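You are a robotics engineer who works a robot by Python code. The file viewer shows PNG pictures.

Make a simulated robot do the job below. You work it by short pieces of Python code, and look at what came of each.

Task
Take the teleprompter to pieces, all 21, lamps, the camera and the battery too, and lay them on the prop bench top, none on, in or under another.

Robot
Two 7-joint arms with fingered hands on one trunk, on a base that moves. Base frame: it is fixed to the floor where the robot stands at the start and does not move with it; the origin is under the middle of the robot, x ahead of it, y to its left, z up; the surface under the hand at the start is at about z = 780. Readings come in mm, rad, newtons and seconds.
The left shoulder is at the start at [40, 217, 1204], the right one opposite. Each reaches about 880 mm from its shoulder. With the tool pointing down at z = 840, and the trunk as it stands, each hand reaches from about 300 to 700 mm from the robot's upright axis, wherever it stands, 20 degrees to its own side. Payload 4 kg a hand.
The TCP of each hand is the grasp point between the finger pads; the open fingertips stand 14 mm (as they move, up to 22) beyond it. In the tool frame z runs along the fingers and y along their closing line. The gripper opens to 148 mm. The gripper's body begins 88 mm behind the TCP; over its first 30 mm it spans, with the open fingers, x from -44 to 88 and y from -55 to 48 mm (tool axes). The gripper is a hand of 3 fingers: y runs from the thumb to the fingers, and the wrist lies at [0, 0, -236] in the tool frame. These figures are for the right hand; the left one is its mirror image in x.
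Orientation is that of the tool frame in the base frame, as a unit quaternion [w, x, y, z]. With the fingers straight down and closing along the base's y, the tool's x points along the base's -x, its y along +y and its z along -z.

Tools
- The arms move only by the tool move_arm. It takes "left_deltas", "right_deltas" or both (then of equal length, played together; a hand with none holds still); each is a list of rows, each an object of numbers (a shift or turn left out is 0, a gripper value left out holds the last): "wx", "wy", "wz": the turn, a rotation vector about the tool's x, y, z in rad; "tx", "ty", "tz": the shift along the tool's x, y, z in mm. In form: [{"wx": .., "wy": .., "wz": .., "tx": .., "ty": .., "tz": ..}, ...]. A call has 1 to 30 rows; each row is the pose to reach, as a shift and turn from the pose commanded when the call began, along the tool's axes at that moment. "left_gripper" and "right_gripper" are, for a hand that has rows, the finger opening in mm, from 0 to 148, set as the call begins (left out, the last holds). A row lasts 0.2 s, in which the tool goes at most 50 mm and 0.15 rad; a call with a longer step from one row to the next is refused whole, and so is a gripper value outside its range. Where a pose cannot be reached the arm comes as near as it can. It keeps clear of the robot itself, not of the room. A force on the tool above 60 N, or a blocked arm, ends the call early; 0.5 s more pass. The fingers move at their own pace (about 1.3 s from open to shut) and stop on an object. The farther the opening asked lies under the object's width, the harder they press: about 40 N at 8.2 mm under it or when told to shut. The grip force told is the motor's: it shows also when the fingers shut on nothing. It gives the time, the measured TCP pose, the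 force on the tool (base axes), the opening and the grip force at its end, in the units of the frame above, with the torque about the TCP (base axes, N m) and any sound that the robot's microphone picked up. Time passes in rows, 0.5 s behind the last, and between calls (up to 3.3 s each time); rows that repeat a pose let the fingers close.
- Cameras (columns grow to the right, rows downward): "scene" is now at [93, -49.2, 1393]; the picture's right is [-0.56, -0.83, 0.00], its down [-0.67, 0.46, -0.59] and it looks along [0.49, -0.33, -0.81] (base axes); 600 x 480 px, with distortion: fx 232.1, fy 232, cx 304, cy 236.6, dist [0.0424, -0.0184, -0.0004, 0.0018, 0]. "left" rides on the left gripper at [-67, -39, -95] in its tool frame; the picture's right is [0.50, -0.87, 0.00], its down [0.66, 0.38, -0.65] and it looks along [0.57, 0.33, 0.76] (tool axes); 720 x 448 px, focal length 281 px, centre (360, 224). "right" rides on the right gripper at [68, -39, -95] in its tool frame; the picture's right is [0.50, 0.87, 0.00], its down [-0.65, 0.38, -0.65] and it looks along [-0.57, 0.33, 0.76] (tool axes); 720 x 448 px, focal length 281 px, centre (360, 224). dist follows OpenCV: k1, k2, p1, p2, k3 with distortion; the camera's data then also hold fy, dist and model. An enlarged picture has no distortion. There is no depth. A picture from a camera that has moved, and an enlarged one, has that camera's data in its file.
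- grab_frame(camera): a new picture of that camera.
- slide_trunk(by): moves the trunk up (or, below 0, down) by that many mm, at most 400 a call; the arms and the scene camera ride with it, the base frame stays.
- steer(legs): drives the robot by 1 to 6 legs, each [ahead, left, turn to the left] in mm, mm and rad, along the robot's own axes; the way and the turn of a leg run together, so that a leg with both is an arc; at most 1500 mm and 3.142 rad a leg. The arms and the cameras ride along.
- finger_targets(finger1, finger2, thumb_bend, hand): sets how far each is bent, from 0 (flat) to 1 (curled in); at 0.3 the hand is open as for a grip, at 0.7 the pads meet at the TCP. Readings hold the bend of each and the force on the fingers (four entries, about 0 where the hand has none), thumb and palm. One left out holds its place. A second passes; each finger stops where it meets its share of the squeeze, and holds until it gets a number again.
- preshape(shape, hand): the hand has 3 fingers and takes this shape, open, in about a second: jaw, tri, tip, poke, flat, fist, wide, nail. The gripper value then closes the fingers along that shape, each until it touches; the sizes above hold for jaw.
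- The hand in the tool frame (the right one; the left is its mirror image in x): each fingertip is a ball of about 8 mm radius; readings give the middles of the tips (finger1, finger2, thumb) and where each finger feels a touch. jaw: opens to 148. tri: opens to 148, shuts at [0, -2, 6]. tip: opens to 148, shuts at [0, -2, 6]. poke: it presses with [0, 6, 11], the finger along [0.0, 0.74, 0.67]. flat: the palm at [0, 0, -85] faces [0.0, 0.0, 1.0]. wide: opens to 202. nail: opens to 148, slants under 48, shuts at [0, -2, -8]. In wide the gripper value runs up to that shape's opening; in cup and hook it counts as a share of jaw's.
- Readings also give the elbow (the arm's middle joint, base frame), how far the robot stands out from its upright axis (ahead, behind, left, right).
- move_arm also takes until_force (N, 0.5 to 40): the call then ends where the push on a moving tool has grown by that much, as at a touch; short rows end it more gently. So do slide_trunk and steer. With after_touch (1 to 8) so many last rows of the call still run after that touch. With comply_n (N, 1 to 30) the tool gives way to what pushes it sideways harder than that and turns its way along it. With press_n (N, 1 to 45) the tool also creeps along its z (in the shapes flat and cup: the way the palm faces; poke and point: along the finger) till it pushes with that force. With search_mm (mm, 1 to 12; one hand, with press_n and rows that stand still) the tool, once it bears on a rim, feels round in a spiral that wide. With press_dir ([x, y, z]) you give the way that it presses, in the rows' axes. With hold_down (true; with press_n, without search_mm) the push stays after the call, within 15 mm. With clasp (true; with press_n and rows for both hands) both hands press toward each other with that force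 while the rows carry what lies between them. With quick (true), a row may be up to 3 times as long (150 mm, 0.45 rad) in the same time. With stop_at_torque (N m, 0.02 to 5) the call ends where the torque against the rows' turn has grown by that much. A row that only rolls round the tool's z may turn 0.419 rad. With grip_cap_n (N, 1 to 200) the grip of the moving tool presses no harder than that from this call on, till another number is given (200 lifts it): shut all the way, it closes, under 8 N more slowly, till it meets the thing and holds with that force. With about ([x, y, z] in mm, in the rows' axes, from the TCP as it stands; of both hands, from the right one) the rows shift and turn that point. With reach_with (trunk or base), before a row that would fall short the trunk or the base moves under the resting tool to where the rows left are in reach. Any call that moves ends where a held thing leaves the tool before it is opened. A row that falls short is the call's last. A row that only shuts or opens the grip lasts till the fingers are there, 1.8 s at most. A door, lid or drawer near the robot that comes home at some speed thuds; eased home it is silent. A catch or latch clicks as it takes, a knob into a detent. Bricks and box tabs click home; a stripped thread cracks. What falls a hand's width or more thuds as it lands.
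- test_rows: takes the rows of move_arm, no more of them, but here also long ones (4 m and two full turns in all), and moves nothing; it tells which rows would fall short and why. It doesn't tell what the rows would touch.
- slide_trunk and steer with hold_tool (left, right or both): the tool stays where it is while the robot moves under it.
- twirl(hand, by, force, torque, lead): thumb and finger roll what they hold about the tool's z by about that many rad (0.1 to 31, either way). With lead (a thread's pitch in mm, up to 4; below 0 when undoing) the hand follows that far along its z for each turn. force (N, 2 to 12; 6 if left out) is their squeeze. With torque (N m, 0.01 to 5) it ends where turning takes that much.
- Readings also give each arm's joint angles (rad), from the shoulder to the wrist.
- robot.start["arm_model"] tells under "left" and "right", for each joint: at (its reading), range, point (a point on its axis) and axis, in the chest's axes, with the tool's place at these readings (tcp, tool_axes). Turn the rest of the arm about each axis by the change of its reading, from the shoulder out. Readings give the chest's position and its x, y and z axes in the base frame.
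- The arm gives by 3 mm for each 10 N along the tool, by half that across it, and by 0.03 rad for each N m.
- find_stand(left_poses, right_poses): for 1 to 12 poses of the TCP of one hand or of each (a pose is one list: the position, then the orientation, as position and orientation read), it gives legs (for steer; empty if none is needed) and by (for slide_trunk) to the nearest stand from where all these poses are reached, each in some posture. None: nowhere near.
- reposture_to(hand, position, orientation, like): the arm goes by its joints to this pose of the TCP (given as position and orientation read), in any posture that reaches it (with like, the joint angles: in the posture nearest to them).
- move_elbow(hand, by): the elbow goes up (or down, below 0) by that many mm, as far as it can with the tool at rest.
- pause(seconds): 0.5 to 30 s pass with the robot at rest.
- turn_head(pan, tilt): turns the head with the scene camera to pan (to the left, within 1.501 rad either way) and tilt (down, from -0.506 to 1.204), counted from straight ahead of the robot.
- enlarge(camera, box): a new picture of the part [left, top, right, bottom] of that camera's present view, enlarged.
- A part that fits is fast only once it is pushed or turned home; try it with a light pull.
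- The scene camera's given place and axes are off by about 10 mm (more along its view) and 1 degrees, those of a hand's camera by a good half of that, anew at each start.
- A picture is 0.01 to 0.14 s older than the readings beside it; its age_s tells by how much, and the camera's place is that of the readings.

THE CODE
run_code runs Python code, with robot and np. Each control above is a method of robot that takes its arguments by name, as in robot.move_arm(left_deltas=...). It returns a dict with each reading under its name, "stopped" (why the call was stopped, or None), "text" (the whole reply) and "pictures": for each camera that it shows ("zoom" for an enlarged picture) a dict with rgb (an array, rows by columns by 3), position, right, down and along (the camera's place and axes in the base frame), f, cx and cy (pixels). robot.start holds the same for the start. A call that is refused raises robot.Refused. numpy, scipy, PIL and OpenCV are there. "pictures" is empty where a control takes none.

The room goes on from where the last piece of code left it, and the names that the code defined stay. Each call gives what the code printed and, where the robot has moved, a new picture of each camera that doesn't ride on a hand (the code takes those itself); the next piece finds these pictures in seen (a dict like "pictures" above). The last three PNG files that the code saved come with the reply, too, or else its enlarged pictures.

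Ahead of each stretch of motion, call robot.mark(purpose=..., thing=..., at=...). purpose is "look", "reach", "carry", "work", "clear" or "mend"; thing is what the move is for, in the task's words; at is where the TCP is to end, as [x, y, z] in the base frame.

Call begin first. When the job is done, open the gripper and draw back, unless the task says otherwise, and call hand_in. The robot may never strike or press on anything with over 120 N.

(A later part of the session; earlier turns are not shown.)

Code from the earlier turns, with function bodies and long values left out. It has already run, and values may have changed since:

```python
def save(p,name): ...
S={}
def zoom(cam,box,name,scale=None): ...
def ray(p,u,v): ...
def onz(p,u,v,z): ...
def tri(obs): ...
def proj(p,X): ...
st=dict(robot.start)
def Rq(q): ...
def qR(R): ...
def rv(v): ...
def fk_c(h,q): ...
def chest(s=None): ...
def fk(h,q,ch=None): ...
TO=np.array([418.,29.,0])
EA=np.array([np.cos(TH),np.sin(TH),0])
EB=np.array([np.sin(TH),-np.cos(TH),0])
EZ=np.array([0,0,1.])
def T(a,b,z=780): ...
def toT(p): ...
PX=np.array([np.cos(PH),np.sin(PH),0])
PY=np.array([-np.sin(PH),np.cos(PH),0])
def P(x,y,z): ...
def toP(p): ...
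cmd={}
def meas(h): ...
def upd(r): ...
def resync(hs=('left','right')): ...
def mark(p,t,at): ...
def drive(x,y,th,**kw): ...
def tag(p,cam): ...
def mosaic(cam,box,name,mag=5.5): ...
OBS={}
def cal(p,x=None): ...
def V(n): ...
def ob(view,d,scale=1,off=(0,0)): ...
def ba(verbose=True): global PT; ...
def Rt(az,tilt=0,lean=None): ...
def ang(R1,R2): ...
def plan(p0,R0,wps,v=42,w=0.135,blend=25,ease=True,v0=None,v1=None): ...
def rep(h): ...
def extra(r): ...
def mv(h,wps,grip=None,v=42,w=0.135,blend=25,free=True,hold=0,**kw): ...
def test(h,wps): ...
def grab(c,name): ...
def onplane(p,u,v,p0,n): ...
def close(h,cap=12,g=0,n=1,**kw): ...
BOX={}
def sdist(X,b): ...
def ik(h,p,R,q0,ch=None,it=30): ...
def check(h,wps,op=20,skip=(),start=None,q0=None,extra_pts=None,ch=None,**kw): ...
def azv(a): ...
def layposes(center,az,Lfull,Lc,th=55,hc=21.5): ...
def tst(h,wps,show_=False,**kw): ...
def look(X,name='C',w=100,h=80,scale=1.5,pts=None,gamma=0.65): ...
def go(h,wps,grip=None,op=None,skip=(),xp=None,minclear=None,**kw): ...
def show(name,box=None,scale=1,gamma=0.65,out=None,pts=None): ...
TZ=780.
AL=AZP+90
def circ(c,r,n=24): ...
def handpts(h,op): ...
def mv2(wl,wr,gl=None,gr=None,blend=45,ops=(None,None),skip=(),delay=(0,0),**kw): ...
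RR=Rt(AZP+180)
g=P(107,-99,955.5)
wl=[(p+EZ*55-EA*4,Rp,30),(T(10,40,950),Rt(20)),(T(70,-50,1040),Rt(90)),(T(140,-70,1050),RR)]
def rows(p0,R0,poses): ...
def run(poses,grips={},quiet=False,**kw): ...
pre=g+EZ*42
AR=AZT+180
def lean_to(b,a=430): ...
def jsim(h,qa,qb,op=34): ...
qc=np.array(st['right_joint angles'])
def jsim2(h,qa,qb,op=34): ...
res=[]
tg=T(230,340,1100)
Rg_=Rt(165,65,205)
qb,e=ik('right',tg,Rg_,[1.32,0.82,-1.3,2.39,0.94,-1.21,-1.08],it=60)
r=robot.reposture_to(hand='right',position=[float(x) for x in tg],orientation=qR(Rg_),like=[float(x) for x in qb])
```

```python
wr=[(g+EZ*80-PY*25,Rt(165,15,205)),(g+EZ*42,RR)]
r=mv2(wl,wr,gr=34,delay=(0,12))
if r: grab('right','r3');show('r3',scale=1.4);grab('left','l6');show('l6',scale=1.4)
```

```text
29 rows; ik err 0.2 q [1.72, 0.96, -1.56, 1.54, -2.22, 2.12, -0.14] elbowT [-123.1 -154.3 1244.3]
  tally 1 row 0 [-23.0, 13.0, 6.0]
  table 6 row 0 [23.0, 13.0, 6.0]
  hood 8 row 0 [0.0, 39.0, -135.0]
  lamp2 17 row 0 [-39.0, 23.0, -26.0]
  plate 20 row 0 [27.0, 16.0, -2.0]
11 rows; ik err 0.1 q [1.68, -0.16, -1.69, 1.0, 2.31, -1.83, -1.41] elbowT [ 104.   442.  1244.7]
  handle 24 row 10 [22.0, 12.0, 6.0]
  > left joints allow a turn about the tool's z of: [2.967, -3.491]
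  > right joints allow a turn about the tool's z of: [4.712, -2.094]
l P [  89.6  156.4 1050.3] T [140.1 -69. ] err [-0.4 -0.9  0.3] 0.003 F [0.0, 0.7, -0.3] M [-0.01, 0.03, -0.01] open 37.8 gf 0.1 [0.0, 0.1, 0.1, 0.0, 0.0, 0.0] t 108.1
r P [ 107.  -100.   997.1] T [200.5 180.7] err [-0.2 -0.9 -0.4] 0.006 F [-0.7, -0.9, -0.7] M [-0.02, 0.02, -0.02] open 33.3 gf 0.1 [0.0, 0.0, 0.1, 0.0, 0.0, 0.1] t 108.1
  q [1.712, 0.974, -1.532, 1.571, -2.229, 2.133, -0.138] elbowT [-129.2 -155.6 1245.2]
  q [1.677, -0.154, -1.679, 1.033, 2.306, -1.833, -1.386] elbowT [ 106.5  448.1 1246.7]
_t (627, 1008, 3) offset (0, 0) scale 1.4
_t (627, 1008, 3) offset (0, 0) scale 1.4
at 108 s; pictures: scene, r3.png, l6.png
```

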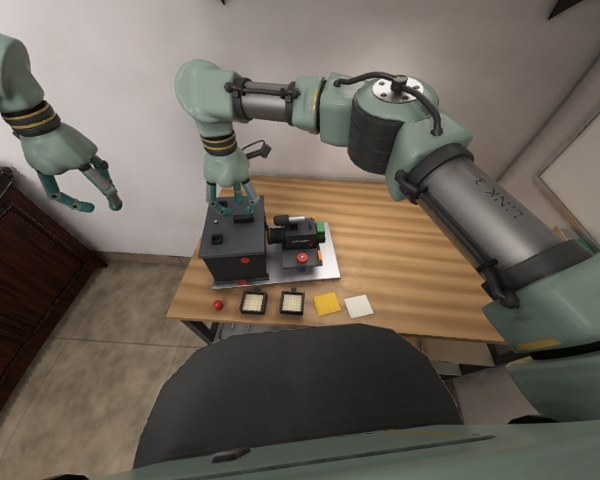

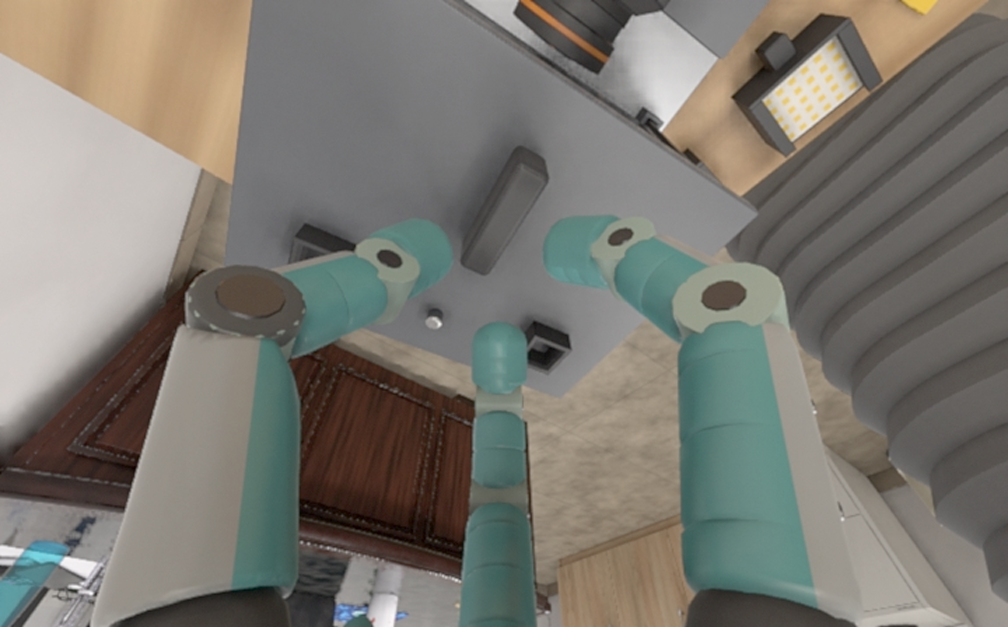

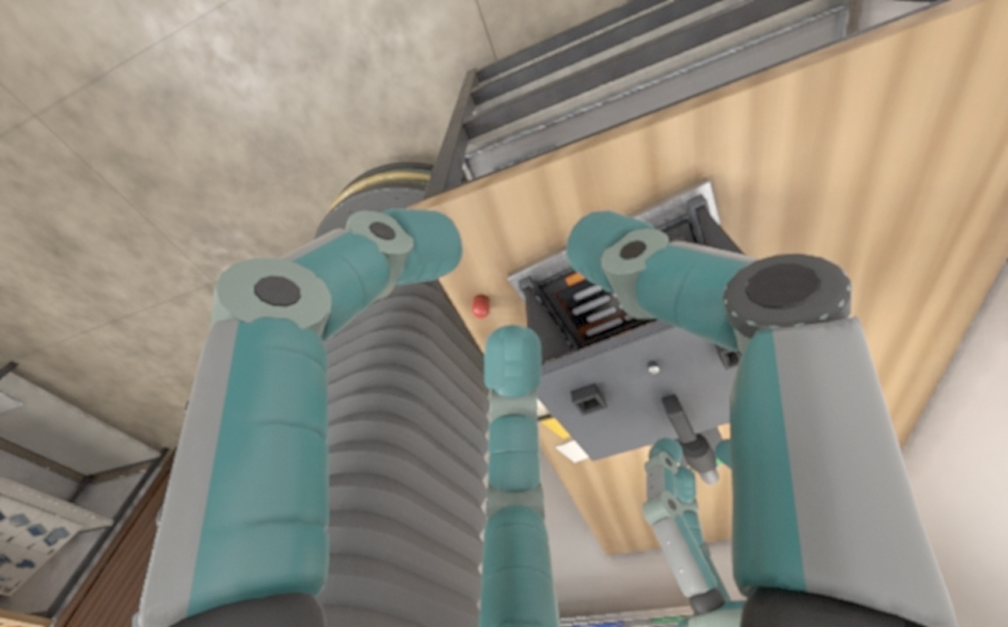

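```python
mosaic('right',[290,80,550,300],'r4',4);show('r4',pts=[P(x,y,z) for x in (100.5,113.5) for y in (-80,-130) for z in (940,958.5)]+[PT['roof_nr'],PT['roof_nl']])
S['l9']=S['l6']
```

```text
_t (880, 1040, 3) offset (0, 0) scale 1
at 108 s; pictures: r4.png
```

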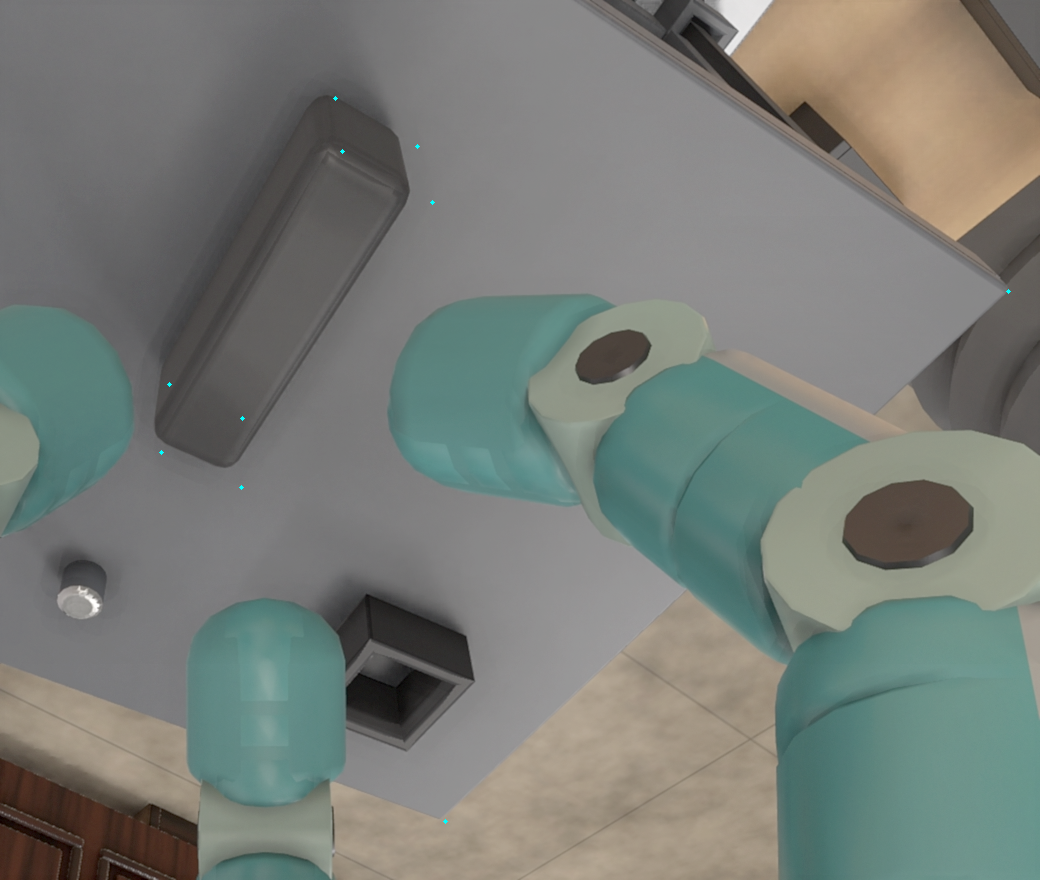

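```python
ob('r4',dict(roof_nr=(1007,290),roof_nl=(442,820),h_fr=(331,152),h_nl=(229,464)))
ba(False)
g=P(104,-102,957)
r=mv('right',[(g,RR)],v=20)
r=close('right',25)
mark('carry','hood roof',T(115,878,805))
p,R=cmd['right']
r=mv('right',[(p+EZ*24,RR)],v=8,free=False,until_force=16)
print(st['right_fingertips'],st['right_touch'])
look(P(107,-80,900),w=120,h=110,scale=1.3)
```

```text
scene [-19.6   1.5   8.8] [-0.28, 1.55, -0.8]
left [-1.9  1.   6. ] [-0.86, 0.69, 0.24]
right [ 5.8  1.2 -2.6] [0.26, -0.22, 0.55]
rms 53.94 [(np.float64(476.3), 'pl_fl', 'l5'), (np.float64(235.0), 't_nl', 'l6'), (np.float64(3.4), 'bat_nr', 'r0'), (np.float64(3.3), 'roof_fr', 'r0')]
  > right joints allow a turn about the tool's z of: [4.887, -1.745]
r P [ 103.3 -100.3  957.7] T [196.9 181.7] err [-0.2  1.8  0.7] 0.006 F [0.4, 0.4, 0.1] M [0.04, 0.03, 0.03] open 33.3 gf 0.1 [0.1, 0.0, 0.0, 0.0, 0.0, 0.0] t 109.4
  > right joints allow a turn about the tool's z of: [4.887, -1.745]
r P [ 102.4 -100.2  958.8] T [196.  181.7] err [-1.   2.1  1.8] 0.006 F [-2.4, 2.6, 0.0] M [0.03, 0.0, 0.04] open 16.4 gf 12.3 [0.1, 2.6, 0.1, 0.0, 0.9, 0.0] t 110.9
  tips [[14.7, 9.9, 4.6], [-9.1, 7.4, 7.7], [0.0, -20.0, 6.6]] [0.65, 0.67, 0.64]
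  > right joints allow a turn about the tool's z of: [4.712, -2.094]
  > heard: pop
r P [ 104.  -101.6  983. ] T [197.8 182.8] err [0.1 0.4 2. ] 0.005 F [-1.2, -0.2, -2.2] M [-0.04, 0.0, 0.03] open 15.8 gf 24.8 [0.2, 24.1, 0.1, 0.0, 26.0, 0.1] t 112.8
[[7.2, 6.2, 1.7], [-3.7, 6.2, 4.8], [-0.3, -18.1, 5.1]] [None, [-2.6, 2.9, 4.6], [0.1, -12.9, 4.9]]
_t (783, 858, 3) offset (0, 0) scale 1.3
at 113 s; pictures: scene, C.png
```

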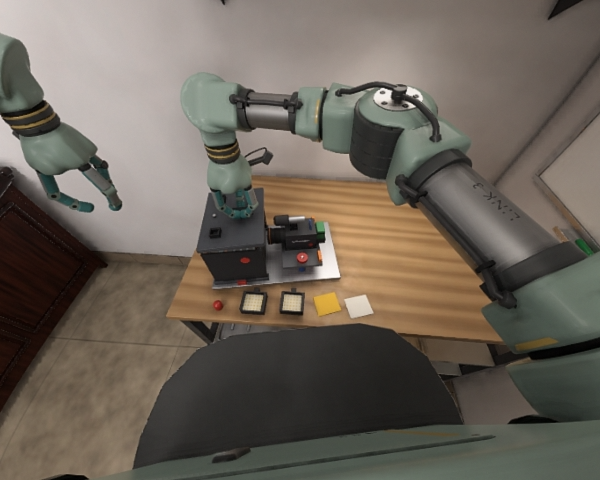

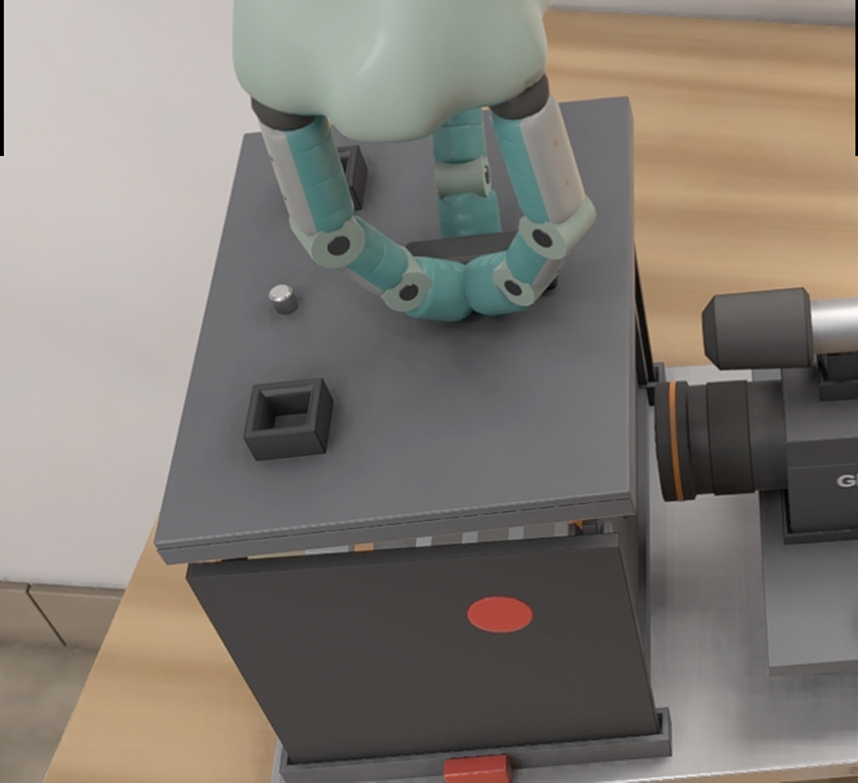

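```python
for k in OBS: OBS[k].pop('l6',None)
ob('l9',dict(pl_nl=(507,278),pl_fl=(709,181)),1.4)
ba(False)
RP=np.array([[x,y,z,0] for x in (-97,53) for y in (-104,95) for z in (18,31)],float)
tp=T(112,878,810);Ra_=Rt(AR)
BOX['hood']=('P',[8,-156,779],[206,-5,936]);[BOX.pop(k,None) for k in ('sock','sock2','handle')]
wps=[(P(104,-115,1030),RR),(T(180,600,1010),Rt(160)),(tp+EZ*110-EB*15,Ra_),(tp+EZ*16,Ra_)]
mark('carry','hood roof',tp)
r=go('right',wps,op=16,xp=RP,blend=60,v=36)
print(st['right_fingertips'])
look(tp,w=150,h=110,scale=1.1);grab('right','r3');show('r3',scale=1.2)
```

```text
scene [-15.9   3.   13.1] [0.1, 1.04, -0.45]
left [-0.6  2.   1.8] [-0.14, -0.33, 0.24]
right [ 3.9 -2.4 -1.4] [-0.45, -0.41, 0.54]
rms 0.84 [(np.float64(3.8), 'bat_nr', 'r0'), (np.float64(2.5), 'roof_fr', 'r0'), (np.float64(2.2), 'wh_n', 'B'), (np.float64(2.0), 'bat_nr', 'A')]
27 rows; ik err 0.3 q [1.37, 1.53, -1.87, 1.71, 1.84, -1.27, -2.42] elbowT [-125.8  939.1 1195.2]
  table 15 row 26 [-97.0, -104.0, 31.0]
  hood 16 row 0 [-97.0, 95.0, 31.0]
  tray 26 row 26 [72.0, -41.0, -103.0]
  > right joints allow a turn about the tool's z of: [5.236, -0.524]
r P [ -98.8 -771.5  823.2] T [111.1 877.4] err [-0.5  0.9 -2.8] 0.006 F [0.8, 1.2, -1.6] M [0.0, 0.01, 0.02] open 15.2 gf 24.8 [18.3, 28.4, 0.1, 0.1, 28.6, 0.0] t 119.6
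  q [1.269, 1.538, -1.765, 1.738, 1.824, -1.274, -2.384] elbowT [-128.   945.  1193.7]
[[4.5, 5.2, 0.9], [-5.1, 4.8, 6.2], [-0.3, -18.1, 5.1]]
_t (667, 905, 3) offset (0, 0) scale 1.1
_t (538, 864, 3) offset (0, 0) scale 1.2
at 120 s; pictures: scene, C.png, r3.png
```

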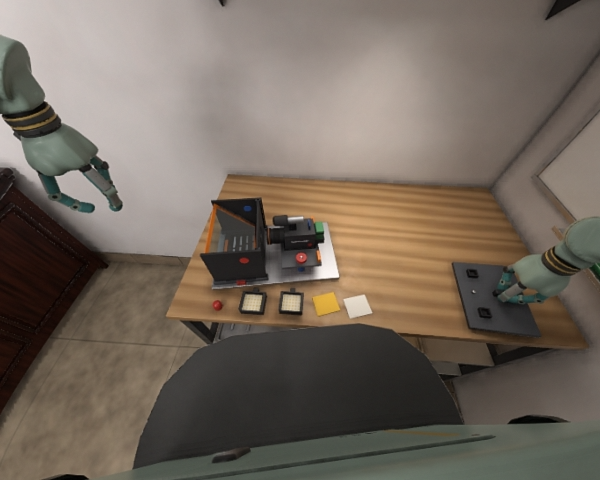

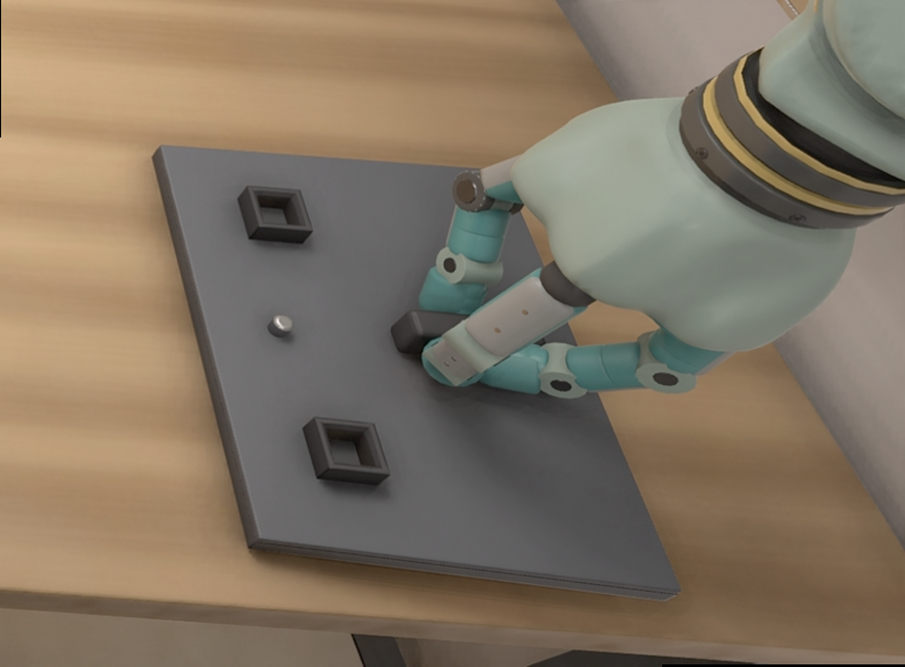

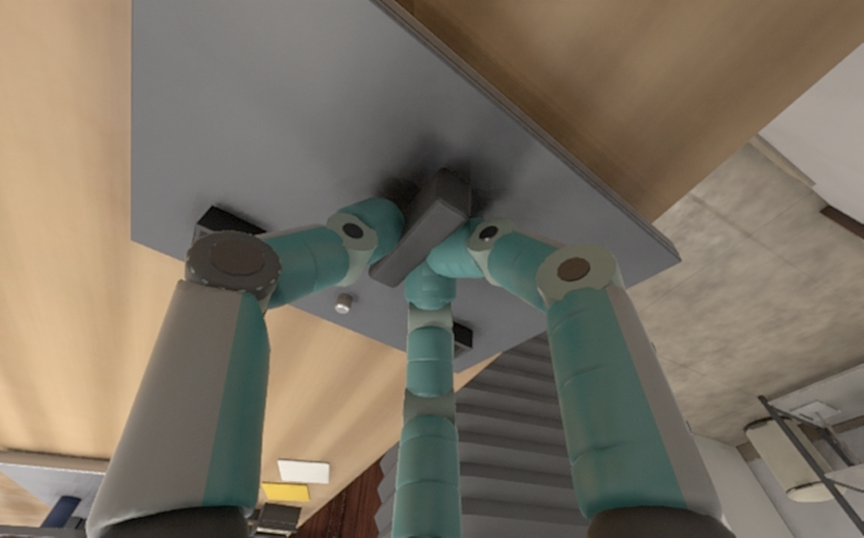

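```python
r=mv('right',[(T(113,878,804),Ra_)],v=5,blend=10,until_force=6)
p,R=meas('right');print('touch z',p[2],st['right_fingertips'])
if r['stopped'] and p[2]<814:
    mark('clear','hood roof',p+EZ*60)
    r=run({'right':[cmd['right']]},{'right':36})
look(tp,w=150,h=110,scale=1.0)
mosaic('scene',[190,185,345,295],'D');show('D',scale=1.5,gamma=0.55)
mosaic('left',[350,115,545,340],'l10',4);show('l10',scale=1.15,gamma=0.55)
```

```text
> right joints allow a turn about the tool's z of: [5.411, -0.524]
  > stopped in row 5 (right hand): the force on the tool changed by as much as was asked; the commanded pose now lies on the row's line, as far along as the tool got
r P [ -98.7 -770.7  809.6] T [111.1 876.6] err [-1.1  2.1  5.6] 0.006 F [0.3, 0.1, -0.1] M [0.06, -0.09, 0.0] open 15.2 gf 25.2 [18.9, 28.0, 0.1, 0.0, 29.2, 0.1] t 121.3
touch z 809.6 [[4.5, 5.2, 0.9], [-6.0, 5.0, 6.9], [-0.3, -18.1, 5.1]]
  > right joints allow a turn about the tool's z of: [5.411, -0.524]
r P [ -98.9 -771.2  809.1] T [111.  877.1] err [-0.3 -0.4 -0.5] 0.000 F [0.0, 0.1, -0.7] M [0.01, -0.03, 0.0] open 35.6 gf 0.1 [0.0, 0.0, 0.1, 0.0, 0.0, 0.1] t 122.8
_t (606, 823, 3) offset (0, 0) scale 1.0
_t (903, 1274, 3) offset (0, 0) scale 1.5
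_t (1035, 897, 3) offset (0, 0) scale 1.15
at 123 s; pictures: scene, C.png, D.png, l10.png
```

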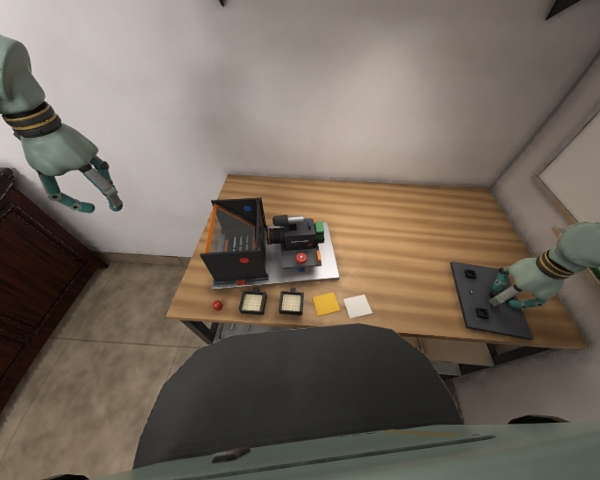

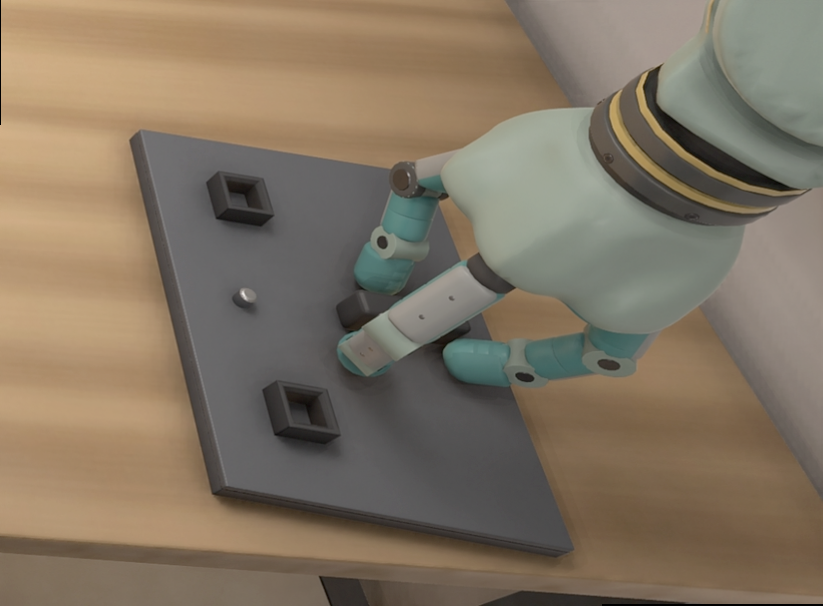

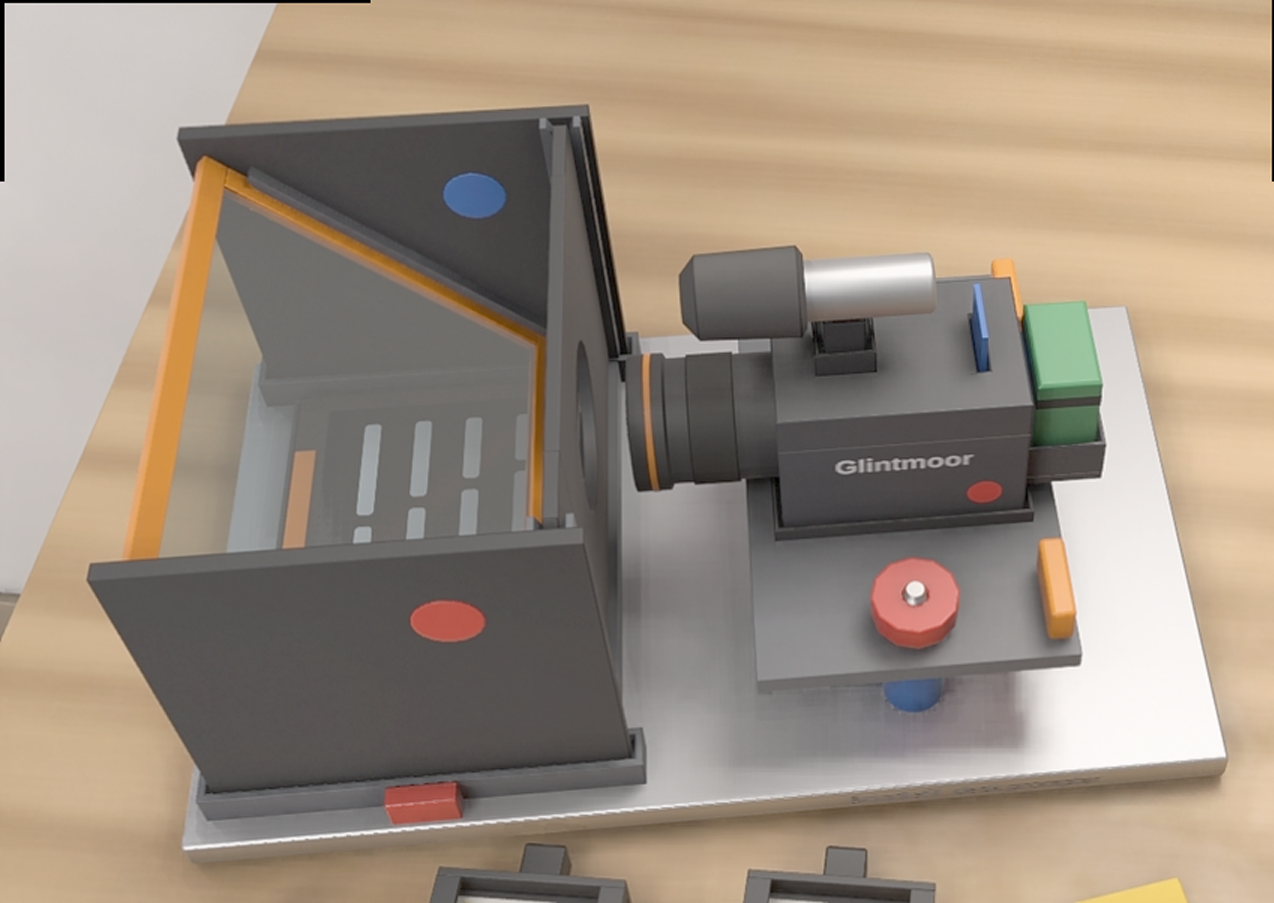

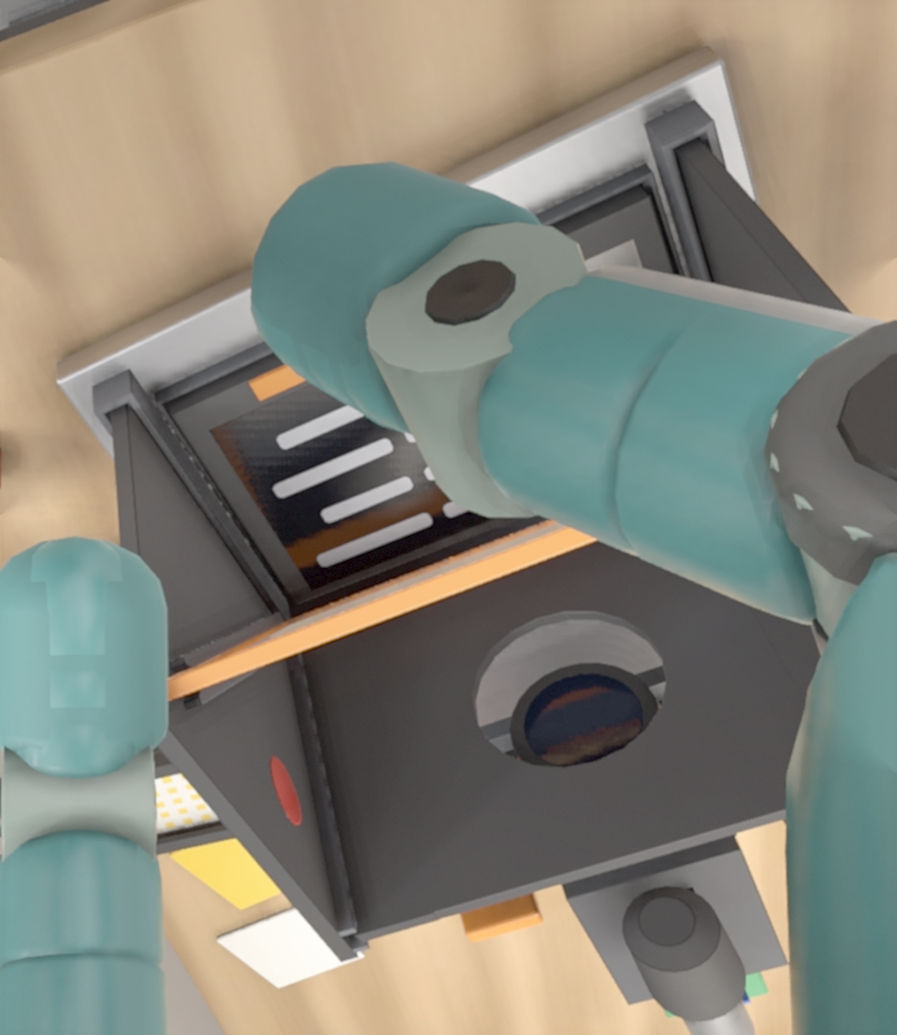

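```python
BOX['roof']=('T',[15,775,780],[220,935,812])
ob('D',dict(pl_nl=(185,847),pl_nr=(1226,757),pl_fr=(1126,308),stud_n=(915,592),sh_nl=(758,683),sh_nr=(1081,654),dot_cam=(984,491),bat_nr=(1101,380),bat_fr=(1086,302),cam_nr=(1032,405),wn_r=(583,543),wn_ri=(582,531),dot_wi=(0,0)),1.5);del OBS['dot_wi']
ob('l10',dict(pl_nl=(57,380),pl_fl=(722,62),wn_r=(347,962),wn_ri=(358,955)),1.15)
ba(False)
for k in ('wn_r','wn_ri','pl_nl','pl_nr','pl_fr','pl_fl','stud_n','sh_nl','sh_nr','cam_nr','bat_nr','bat_fr'): print(k,toP(PT[k]))
def pX(view,u,v,x,s=1): return toP(onplane(V(view),u/s,v/s,P(x,0,0),PX))
def pY(view,u,v,y,s=1): return toP(onplane(V(view),u/s,v/s,P(0,y,0),PY))
def pZ(view,u,v,z,s=1): return toP(onz(V(view),u/s,v/s,z))
zt=PT['wn_r'][2]
for nm,uv in dict(near_l_out=(88,577),near_l_in=(92,565),near_r_out=(583,543),near_r_in=(582,531),far_l_in=(178,137),far_l_out=(181,127),far_r_out=(589,105),back_far=(560,124),back_near=(552,528),back_l=(549,300),back_r=(562,300)).items(): print(nm,pZ('D',*uv,zt,1.5))
for nm,uv in dict(g_top=(205,157),g_top2=(226,165),g_top0=(200,163),side_up=(235,173),side_low=(545,340),rail_top=(252,170)).items(): print(nm,pX('D',*uv,193,1.5))
print([pY('l10',u,v,y,1.15) for u,v in [(300,633),(300,652),(300,618)] for y in (-15,-20)])
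```

```text
scene [-15.7   2.6  13.2] [0.09, 1.03, -0.49]
left [-0.5  2.1  1.9] [-0.09, -0.36, 0.31]
right [ 3.9 -2.4 -1.4] [-0.46, -0.42, 0.53]
rms 0.87 [(np.float64(4.9), 'bat_nr', 'r0'), (np.float64(2.6), 'roof_fr', 'r0'), (np.float64(2.1), 'wh_n', 'B'), (np.float64(2.1), 'bat_nr', 'D')]
wn_r [  16.2 -150.8  933.8]
wn_ri [  20.6 -150.2  933.1]
pl_nl [  0.6   0.4 793.6]
pl_nr [   0.9 -358.2  795.2]
pl_fr [ 213.1 -357.2  796.3]
pl_fl [215.3   0.3 793.8]
stud_n [  39.5 -250.8  857.8]
sh_nl [  20.5 -196.6  838.9]
sh_nr [  20.6 -305.7  839.4]
cam_nr [  76.2 -291.9  906.1]
bat_nr [  89.1 -318.8  898.2]
bat_fr [ 127.2 -318.8  898.9]
near_l_out [ 16.2 -10.3 933.8]
near_l_in [ 20.3 -10.7 933.8]
near_r_out [  15.2 -150.5  933.8]
near_r_in [  19.5 -150.2  933.8]
far_l_in [198.7 -10.3 933.8]
far_l_out [203.7 -10.7 933.8]
far_r_out [ 203.2 -150.7  933.8]
back_far [ 194.3 -140.8  933.8]
back_near [  21.4 -141.4  933.8]
back_l [ 111.7 -138.7  933.8]
back_r [ 111.3 -142.8  933.8]
g_top [193.  -18.9 929.1]
g_top2 [193.  -24.8 924.8]
g_top0 [193.  -16.4 926.5]
side_up [193.  -26.8 920.8]
side_low [ 193.  -119.9  822.3]
rail_top [193.  -32.8 921.8]
[array([ 60.8, -15. , 924.4]), array([ 59.4, -20. , 919.7]), array([ 59.8, -15. , 930.3]), array([ 58.4, -20. , 925.7]), array([ 61.5, -15. , 919.6]), array([ 60.1, -20. , 914.8])]
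at 123 s; pictures: none, as the robot has not moved
```

```python
print('roof',[toT(onz(V('C'),u,v,791)) for u,v in [(142,130),(224,486),(572,548)]])
del BOX['hood']
BOX['wn']=('P',[15,-151,790],[21,-10,934]);BOX['wf']=('P',[196,-151,790],[204,-10,934]);BOX['wb']=('P',[20,-148,790],[198,-135,934])
RG=Rt(AL,44);Cg=P(108.5,-24.5,920.5);gg=Cg-RG@np.array([0,-1.5,6])
p,R=meas('right')
wr=[(p+EZ*50,Ra_,30),(T(190,850,1020),Ra_)]
wl=[(gg-RG[:,2]*90+EZ*10,Rt(AL+15,35,AL)),(gg-RG[:,2]*42,RG)]
mark('reach','glass',gg)
r=mv2(wl,wr,gl=28)
if r:
    mosaic('left',[200,20,520,330],'l11',3.3);show('l11',gamma=0.55,pts=[P(x,-17.5-s*0.694,927.5-s*0.72) for x in (22,195) for s in (0,40,80,120,155)]+[P(x,-17.5,927.5) for x in (60,108,150)])
```

```text
roof [array([222.8, 796.2, 791. ]), array([ 28.2, 771.2, 791. ]), array([ 11.4, 918.8, 791. ])]
16 rows; ik err 0.0 q [1.19, 0.91, -1.23, 1.41, -1.52, 1.49, -1.66] elbowT [-118.7 -141.5 1130.2]
9 rows; ik err 0.0 q [1.63, 1.4, -1.5, 1.61, 2.3, -2.1, -2.04] elbowT [ -76.9  925.2 1220.3]
  roof -15 row 0 [22.0, 13.0, 6.0]
  table 17 row 0 [22.0, 13.0, 6.0]
  tray 26 row 0 [72.0, -41.0, -103.0]
  > left joints allow a turn about the tool's z of: [1.222, -4.712]
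  > right joints allow a turn about the tool's z of: [5.061, -1.047]
l P [109.2  10.7 953.3] T [183.9  71.3] err [ 0.9  0.6 -0.7] 0.001 F [-0.3, 0.1, 0.6] M [0.02, 0.0, 0.02] open 28.5 gf 0.0 [0.0, 0.1, 0.0, 0.0, 0.0, 0.1] t 127.2
r P [ -12.8 -756.7 1021.3] T [193.4 848.3] err [3.8 0.1 1.3] 0.007 F [-0.6, -0.5, 0.0] M [0.01, 0.04, -0.02] open 36.0 gf 0.1 [0.0, 0.0, 0.0, 0.0, 0.1, 0.0] t 127.2
  q [1.187, 0.922, -1.22, 1.433, -1.522, 1.487, -1.653] elbowT [-123.7 -141.9 1129.3]
  q [1.581, 1.391, -1.431, 1.614, 2.311, -2.131, -2.018] elbowT [ -76.9  926.6 1220.3]
_t (1023, 1054, 3) offset (0, 0) scale 1
at 127 s; pictures: scene, l11.png
```

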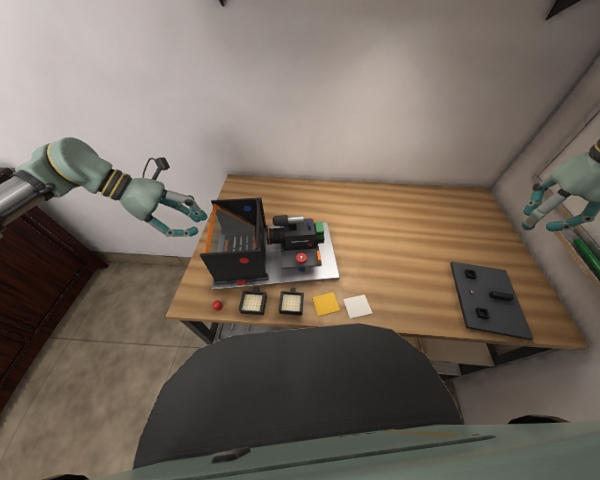

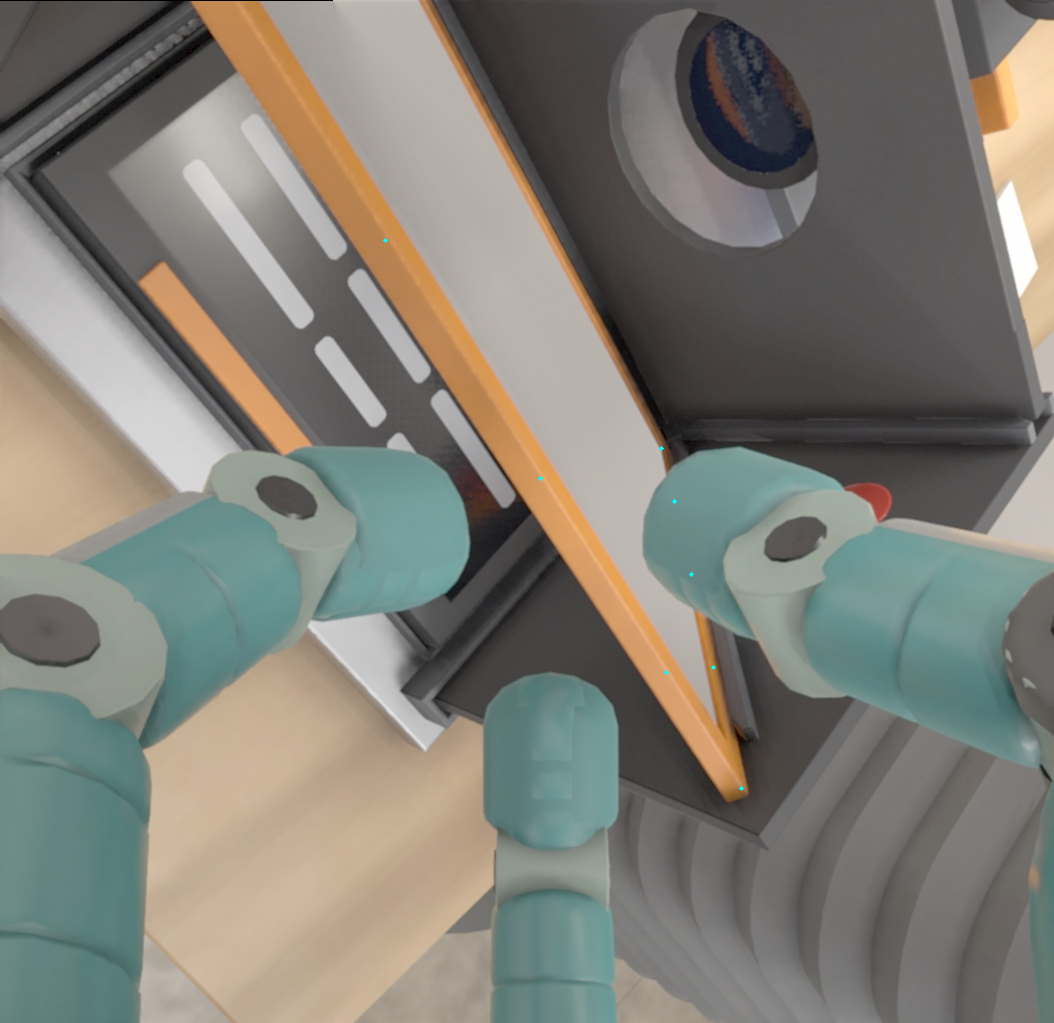

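```python
for uv in [(729,801),(748,794),(737,740),(706,612),(664,440),(755,738),(720,630)]: print(uv,pX('l11',*uv,21.5))
print([pY('l11',u,v,-16.5) for u,v in [(190,0),(520,505)]],[pY('l11',u,v,-20) for u,v in [(258,0),(560,480)]])
print(pZ('l11',765,848,933.5),pZ('l11',1034,437,933.5))
```

```text
(729, 801) [ 21.5 -13.8 926.5]
(748, 794) [ 21.5 -17.  929.5]
(737, 740) [ 21.5 -28.4 918.3]
(706, 612) [ 21.5 -61.5 883.9]
(664, 440) [  21.5 -129.7  813.1]
(755, 738) [ 21.5 -30.3 922.1]
(720, 630) [ 21.5 -56.9 892.2]
[array([183.3, -16.5, 921.3]), array([102.4, -16.5, 918.3])] [array([179. , -20. , 928.9]), array([105.5, -20. , 928.3])]
[ 11.5 -11.1 933.5] [  17.2 -137.5  933.5]
at 127 s; pictures: none, as the robot has not moved
```

```python
Cg=P(108.5,-22.7,920.4);gg=Cg-RG@np.array([0,-2,6])
r=mv('left',[(gg,RG)],v=20)
r=close('left',22,n=2)
mark('carry','glass',T(112,597,806))
p,R=cmd['left']
r=mv('left',[(p-RG[:,2]*15,RG,6),(p-RG[:,2]*110,RG,22)],free=False,until_force=14,blend=15)
print(st['left_fingertips'],st['left_touch'])
look(P(107,-30,920),w=130,h=110,scale=1.3)
```

```text
> left joints allow a turn about the tool's z of: [1.396, -4.538]
l P [106.2 -16.7 922.5] T [185.6  98.8] err [-2.1  1.  -0.8] 0.002 F [-1.0, -0.4, 0.0] M [0.0, 0.02, -0.02] open 28.5 gf 0.0 [0.0, 0.1, 0.0, 0.0, 0.1, 0.1] t 128.5
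  > left joints allow a turn about the tool's z of: [1.396, -4.538]
l P [106.3 -17.  922.1] T [185.7  99. ] err [-2.1  0.7 -1.2] 0.004 F [1.6, -0.1, -0.1] M [0.0, 0.0, -0.03] open 3.3 gf 22.6 [0.0, 0.0, 0.1, 0.0, 19.6, 0.0] t 130.9
  tips [[-3.3, 5.0, 4.9], [5.8, 5.5, 3.7], [-0.3, -8.0, 5.0]] [0.71, 0.71, 0.69]
  > left joints allow a turn about the tool's z of: [1.222, -4.712]
  > heard: pop
l P [ 106.6   59.3 1002.8] T [173.1  23.9] err [-1.9  0.5  0.3] 0.002 F [-0.1, -0.6, -0.5] M [0.03, 0.03, -0.02] open 3.2 gf 22.5 [0.0, 0.1, 0.0, 0.0, 19.7, 0.1] t 136.0
[[-3.3, 5.0, 4.9], [6.3, 5.1, 3.5], [-0.3, -8.0, 5.0]] [None, None, [-0.1, -3.8, 2.8]]
_t (783, 931, 3) offset (0, 0) scale 1.3
at 136 s; pictures: scene, C.png
```

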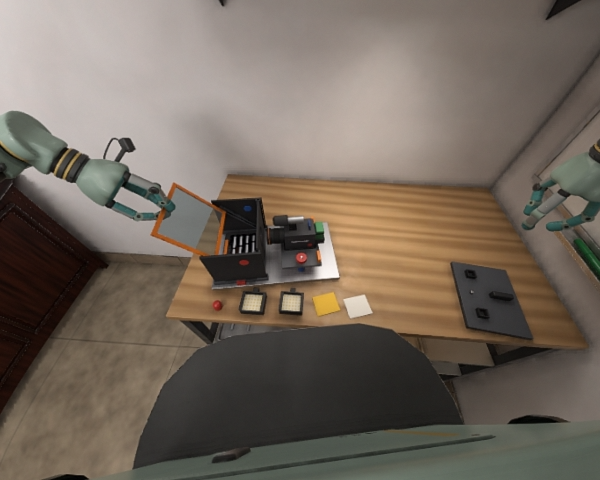

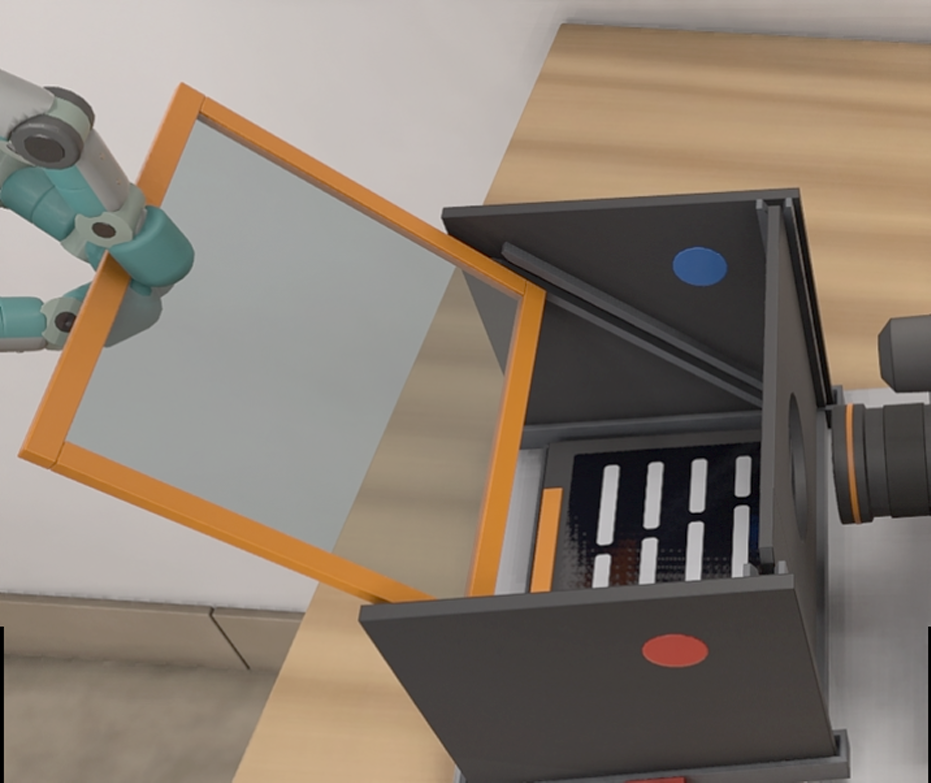

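```python
print(pX('C',183,84,196,1.3),pX('C',545,291,196,1.3),pX('C',19,455,22,1.3))
p,R=cmd['left']
r=mv('left',[(p-RG[:,2]*35,RG,18),(p-RG[:,2]*60+EZ*25,Rt(AL,38),22)],free=False,blend=20)
print(st['left_fingertips'],st['left_touch'])
look(P(107,40,990),w=130,h=110,scale=1.3);grab('left','l6');show('l6',scale=1.2)
```

```text
[ 196.    59.  1005.7] [196.  -40.5 891.5] [  22.    63.3 1010.4]
  > left joints allow a turn about the tool's z of: [1.047, -4.887]
l P [ 106.8  102.7 1070.1] T [166. -19.] err [-1.2  2.1 -0.5] 0.004 F [-0.2, 0.6, -0.1] M [0.03, 0.0, -0.01] open 3.2 gf 21.8 [0.0, 0.1, 0.0, 0.0, 19.5, 0.0] t 137.9
[[-3.3, 5.0, 4.9], [6.3, 5.1, 3.5], [-0.3, -8.0, 5.0]] [None, None, [0.1, -4.2, 1.9]]
_t (786, 928, 3) offset (0, 0) scale 1.3
_t (538, 864, 3) offset (0, 0) scale 1.2
at 138 s; pictures: scene, C.png, l6.png
```

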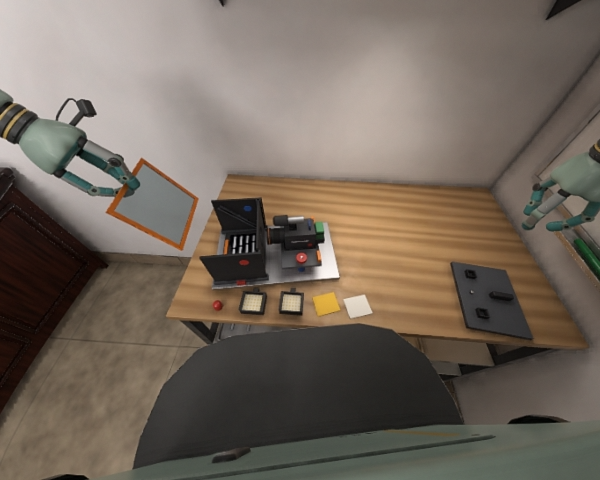

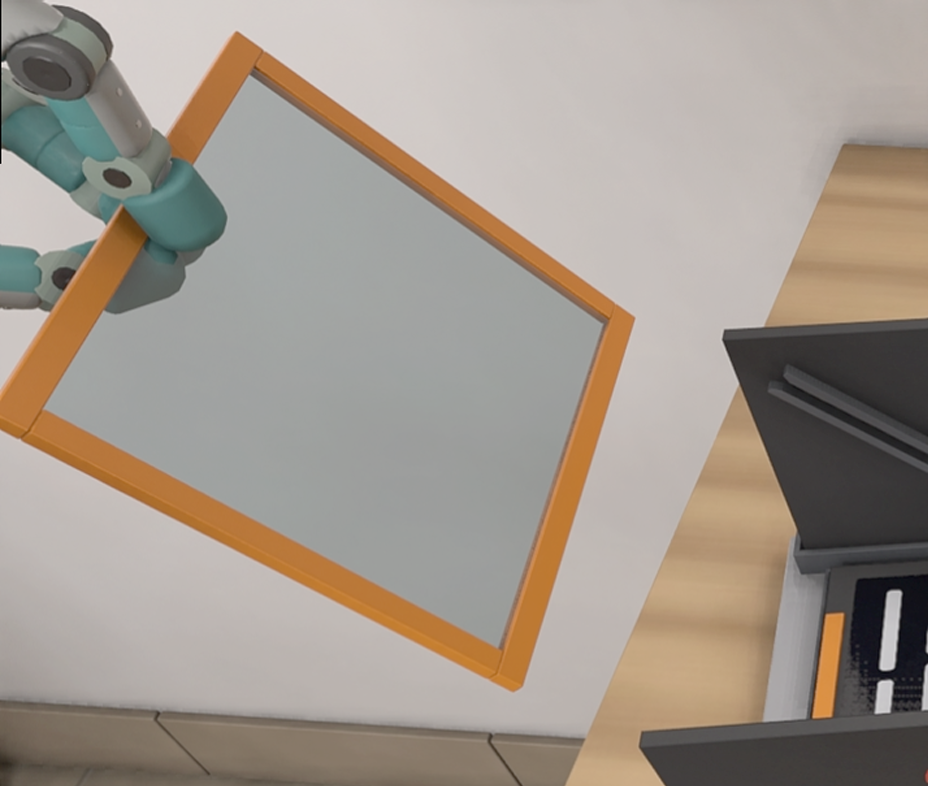

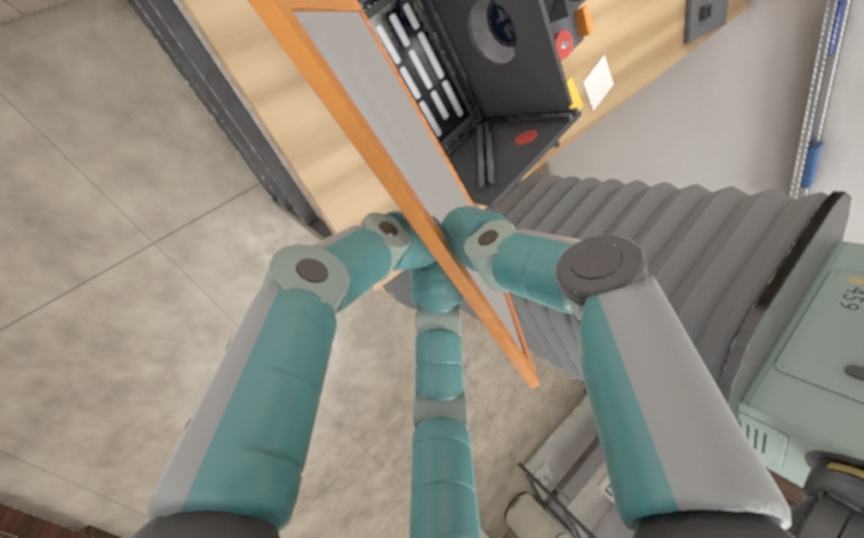

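```python
def intool(h,view,u,v,x,s=1):
    p,R=meas(h);X=onplane(V(view),u/s,v/s,p+R[:,0]*x,R[:,0]);return R.T@(X-p)
print(intool('left','C',237,33,-89,1.3),intool('left','C',634,318,-89,1.3),intool('left','C',522,686,85,1.3))
GP=np.array([[x,-2,z,2] for x in (-89,-45,0,45,85) for z in (-4,70,146)],float)
def layposes(center,az,Lfull,Lc,y0=-2):
    d=azv(az);E=center-d*Lfull/2;E[2]=TZ+2
    def at(hh,t):
        R=Rt(az,t);C=E+d*np.sqrt(max(Lc**2-hh**2,0))+EZ*hh;return C-R@np.array([0,y0,6]),R
    return at
BOX['roof']=('T',[11,771,780],[223,945,812]);BOX['filt']=('T',[25,370,780],[100,540,784])
BOX['camera']=('P',[75,-320,838],[140,-150,908]);BOX['mic']=('P',[92,-265,900],[122,-175,955])
AZ=78
at=layposes(T(122,662),AZ,150,140);th=60;pa,Ra=at(140*np.cos(np.radians(th)),th);pb,Rb=at(22,62)
wps=[(P(70,-20,1095),Rt(AL,42)),(P(20,-300,1075),Rt(AZ,45)),(pa+EZ*90,Rt(AZ,52)),(pa+EZ*15,Ra)]
check('left',wps,op=5,extra_pts=GP,blend=60);check('left',wps+[(pb,Rb)],op=26,blend=60);print(tst('left',wps+[(pb,Rb)],blend=60))
```

```text
[-89.   -6.7  -3.2] [-89.    8.6 147.6] [ 85.    9.9 142.5]
21 rows; ik err 0.1 q [0.86, -0.0, -1.45, 1.58, -2.47, 0.73, -0.2] elbowT [-24.6 147.2 976.1]
  roof 15 row 20 [85.0, -2.0, 146.0]
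  table 15 row 20 [-89.0, -2.0, 146.0]
  mic 24 row 7 [-45.0, -2.0, 146.0]
  wn 27 row 1 [85.0, -2.0, 146.0]
  wf 27 row 0 [-89.0, -2.0, 146.0]
23 rows; ik err 0.1 q [0.77, 0.04, -1.5, 1.47, -2.32, 0.52, -0.34] elbowT [-48.4 136.1 951.5]
  table 4 row 22 [18.0, 10.0, 6.0]
  filt 11 row 22 [48.0, 28.0, -44.0]
every row is in reach
at 138 s; pictures: scene
```

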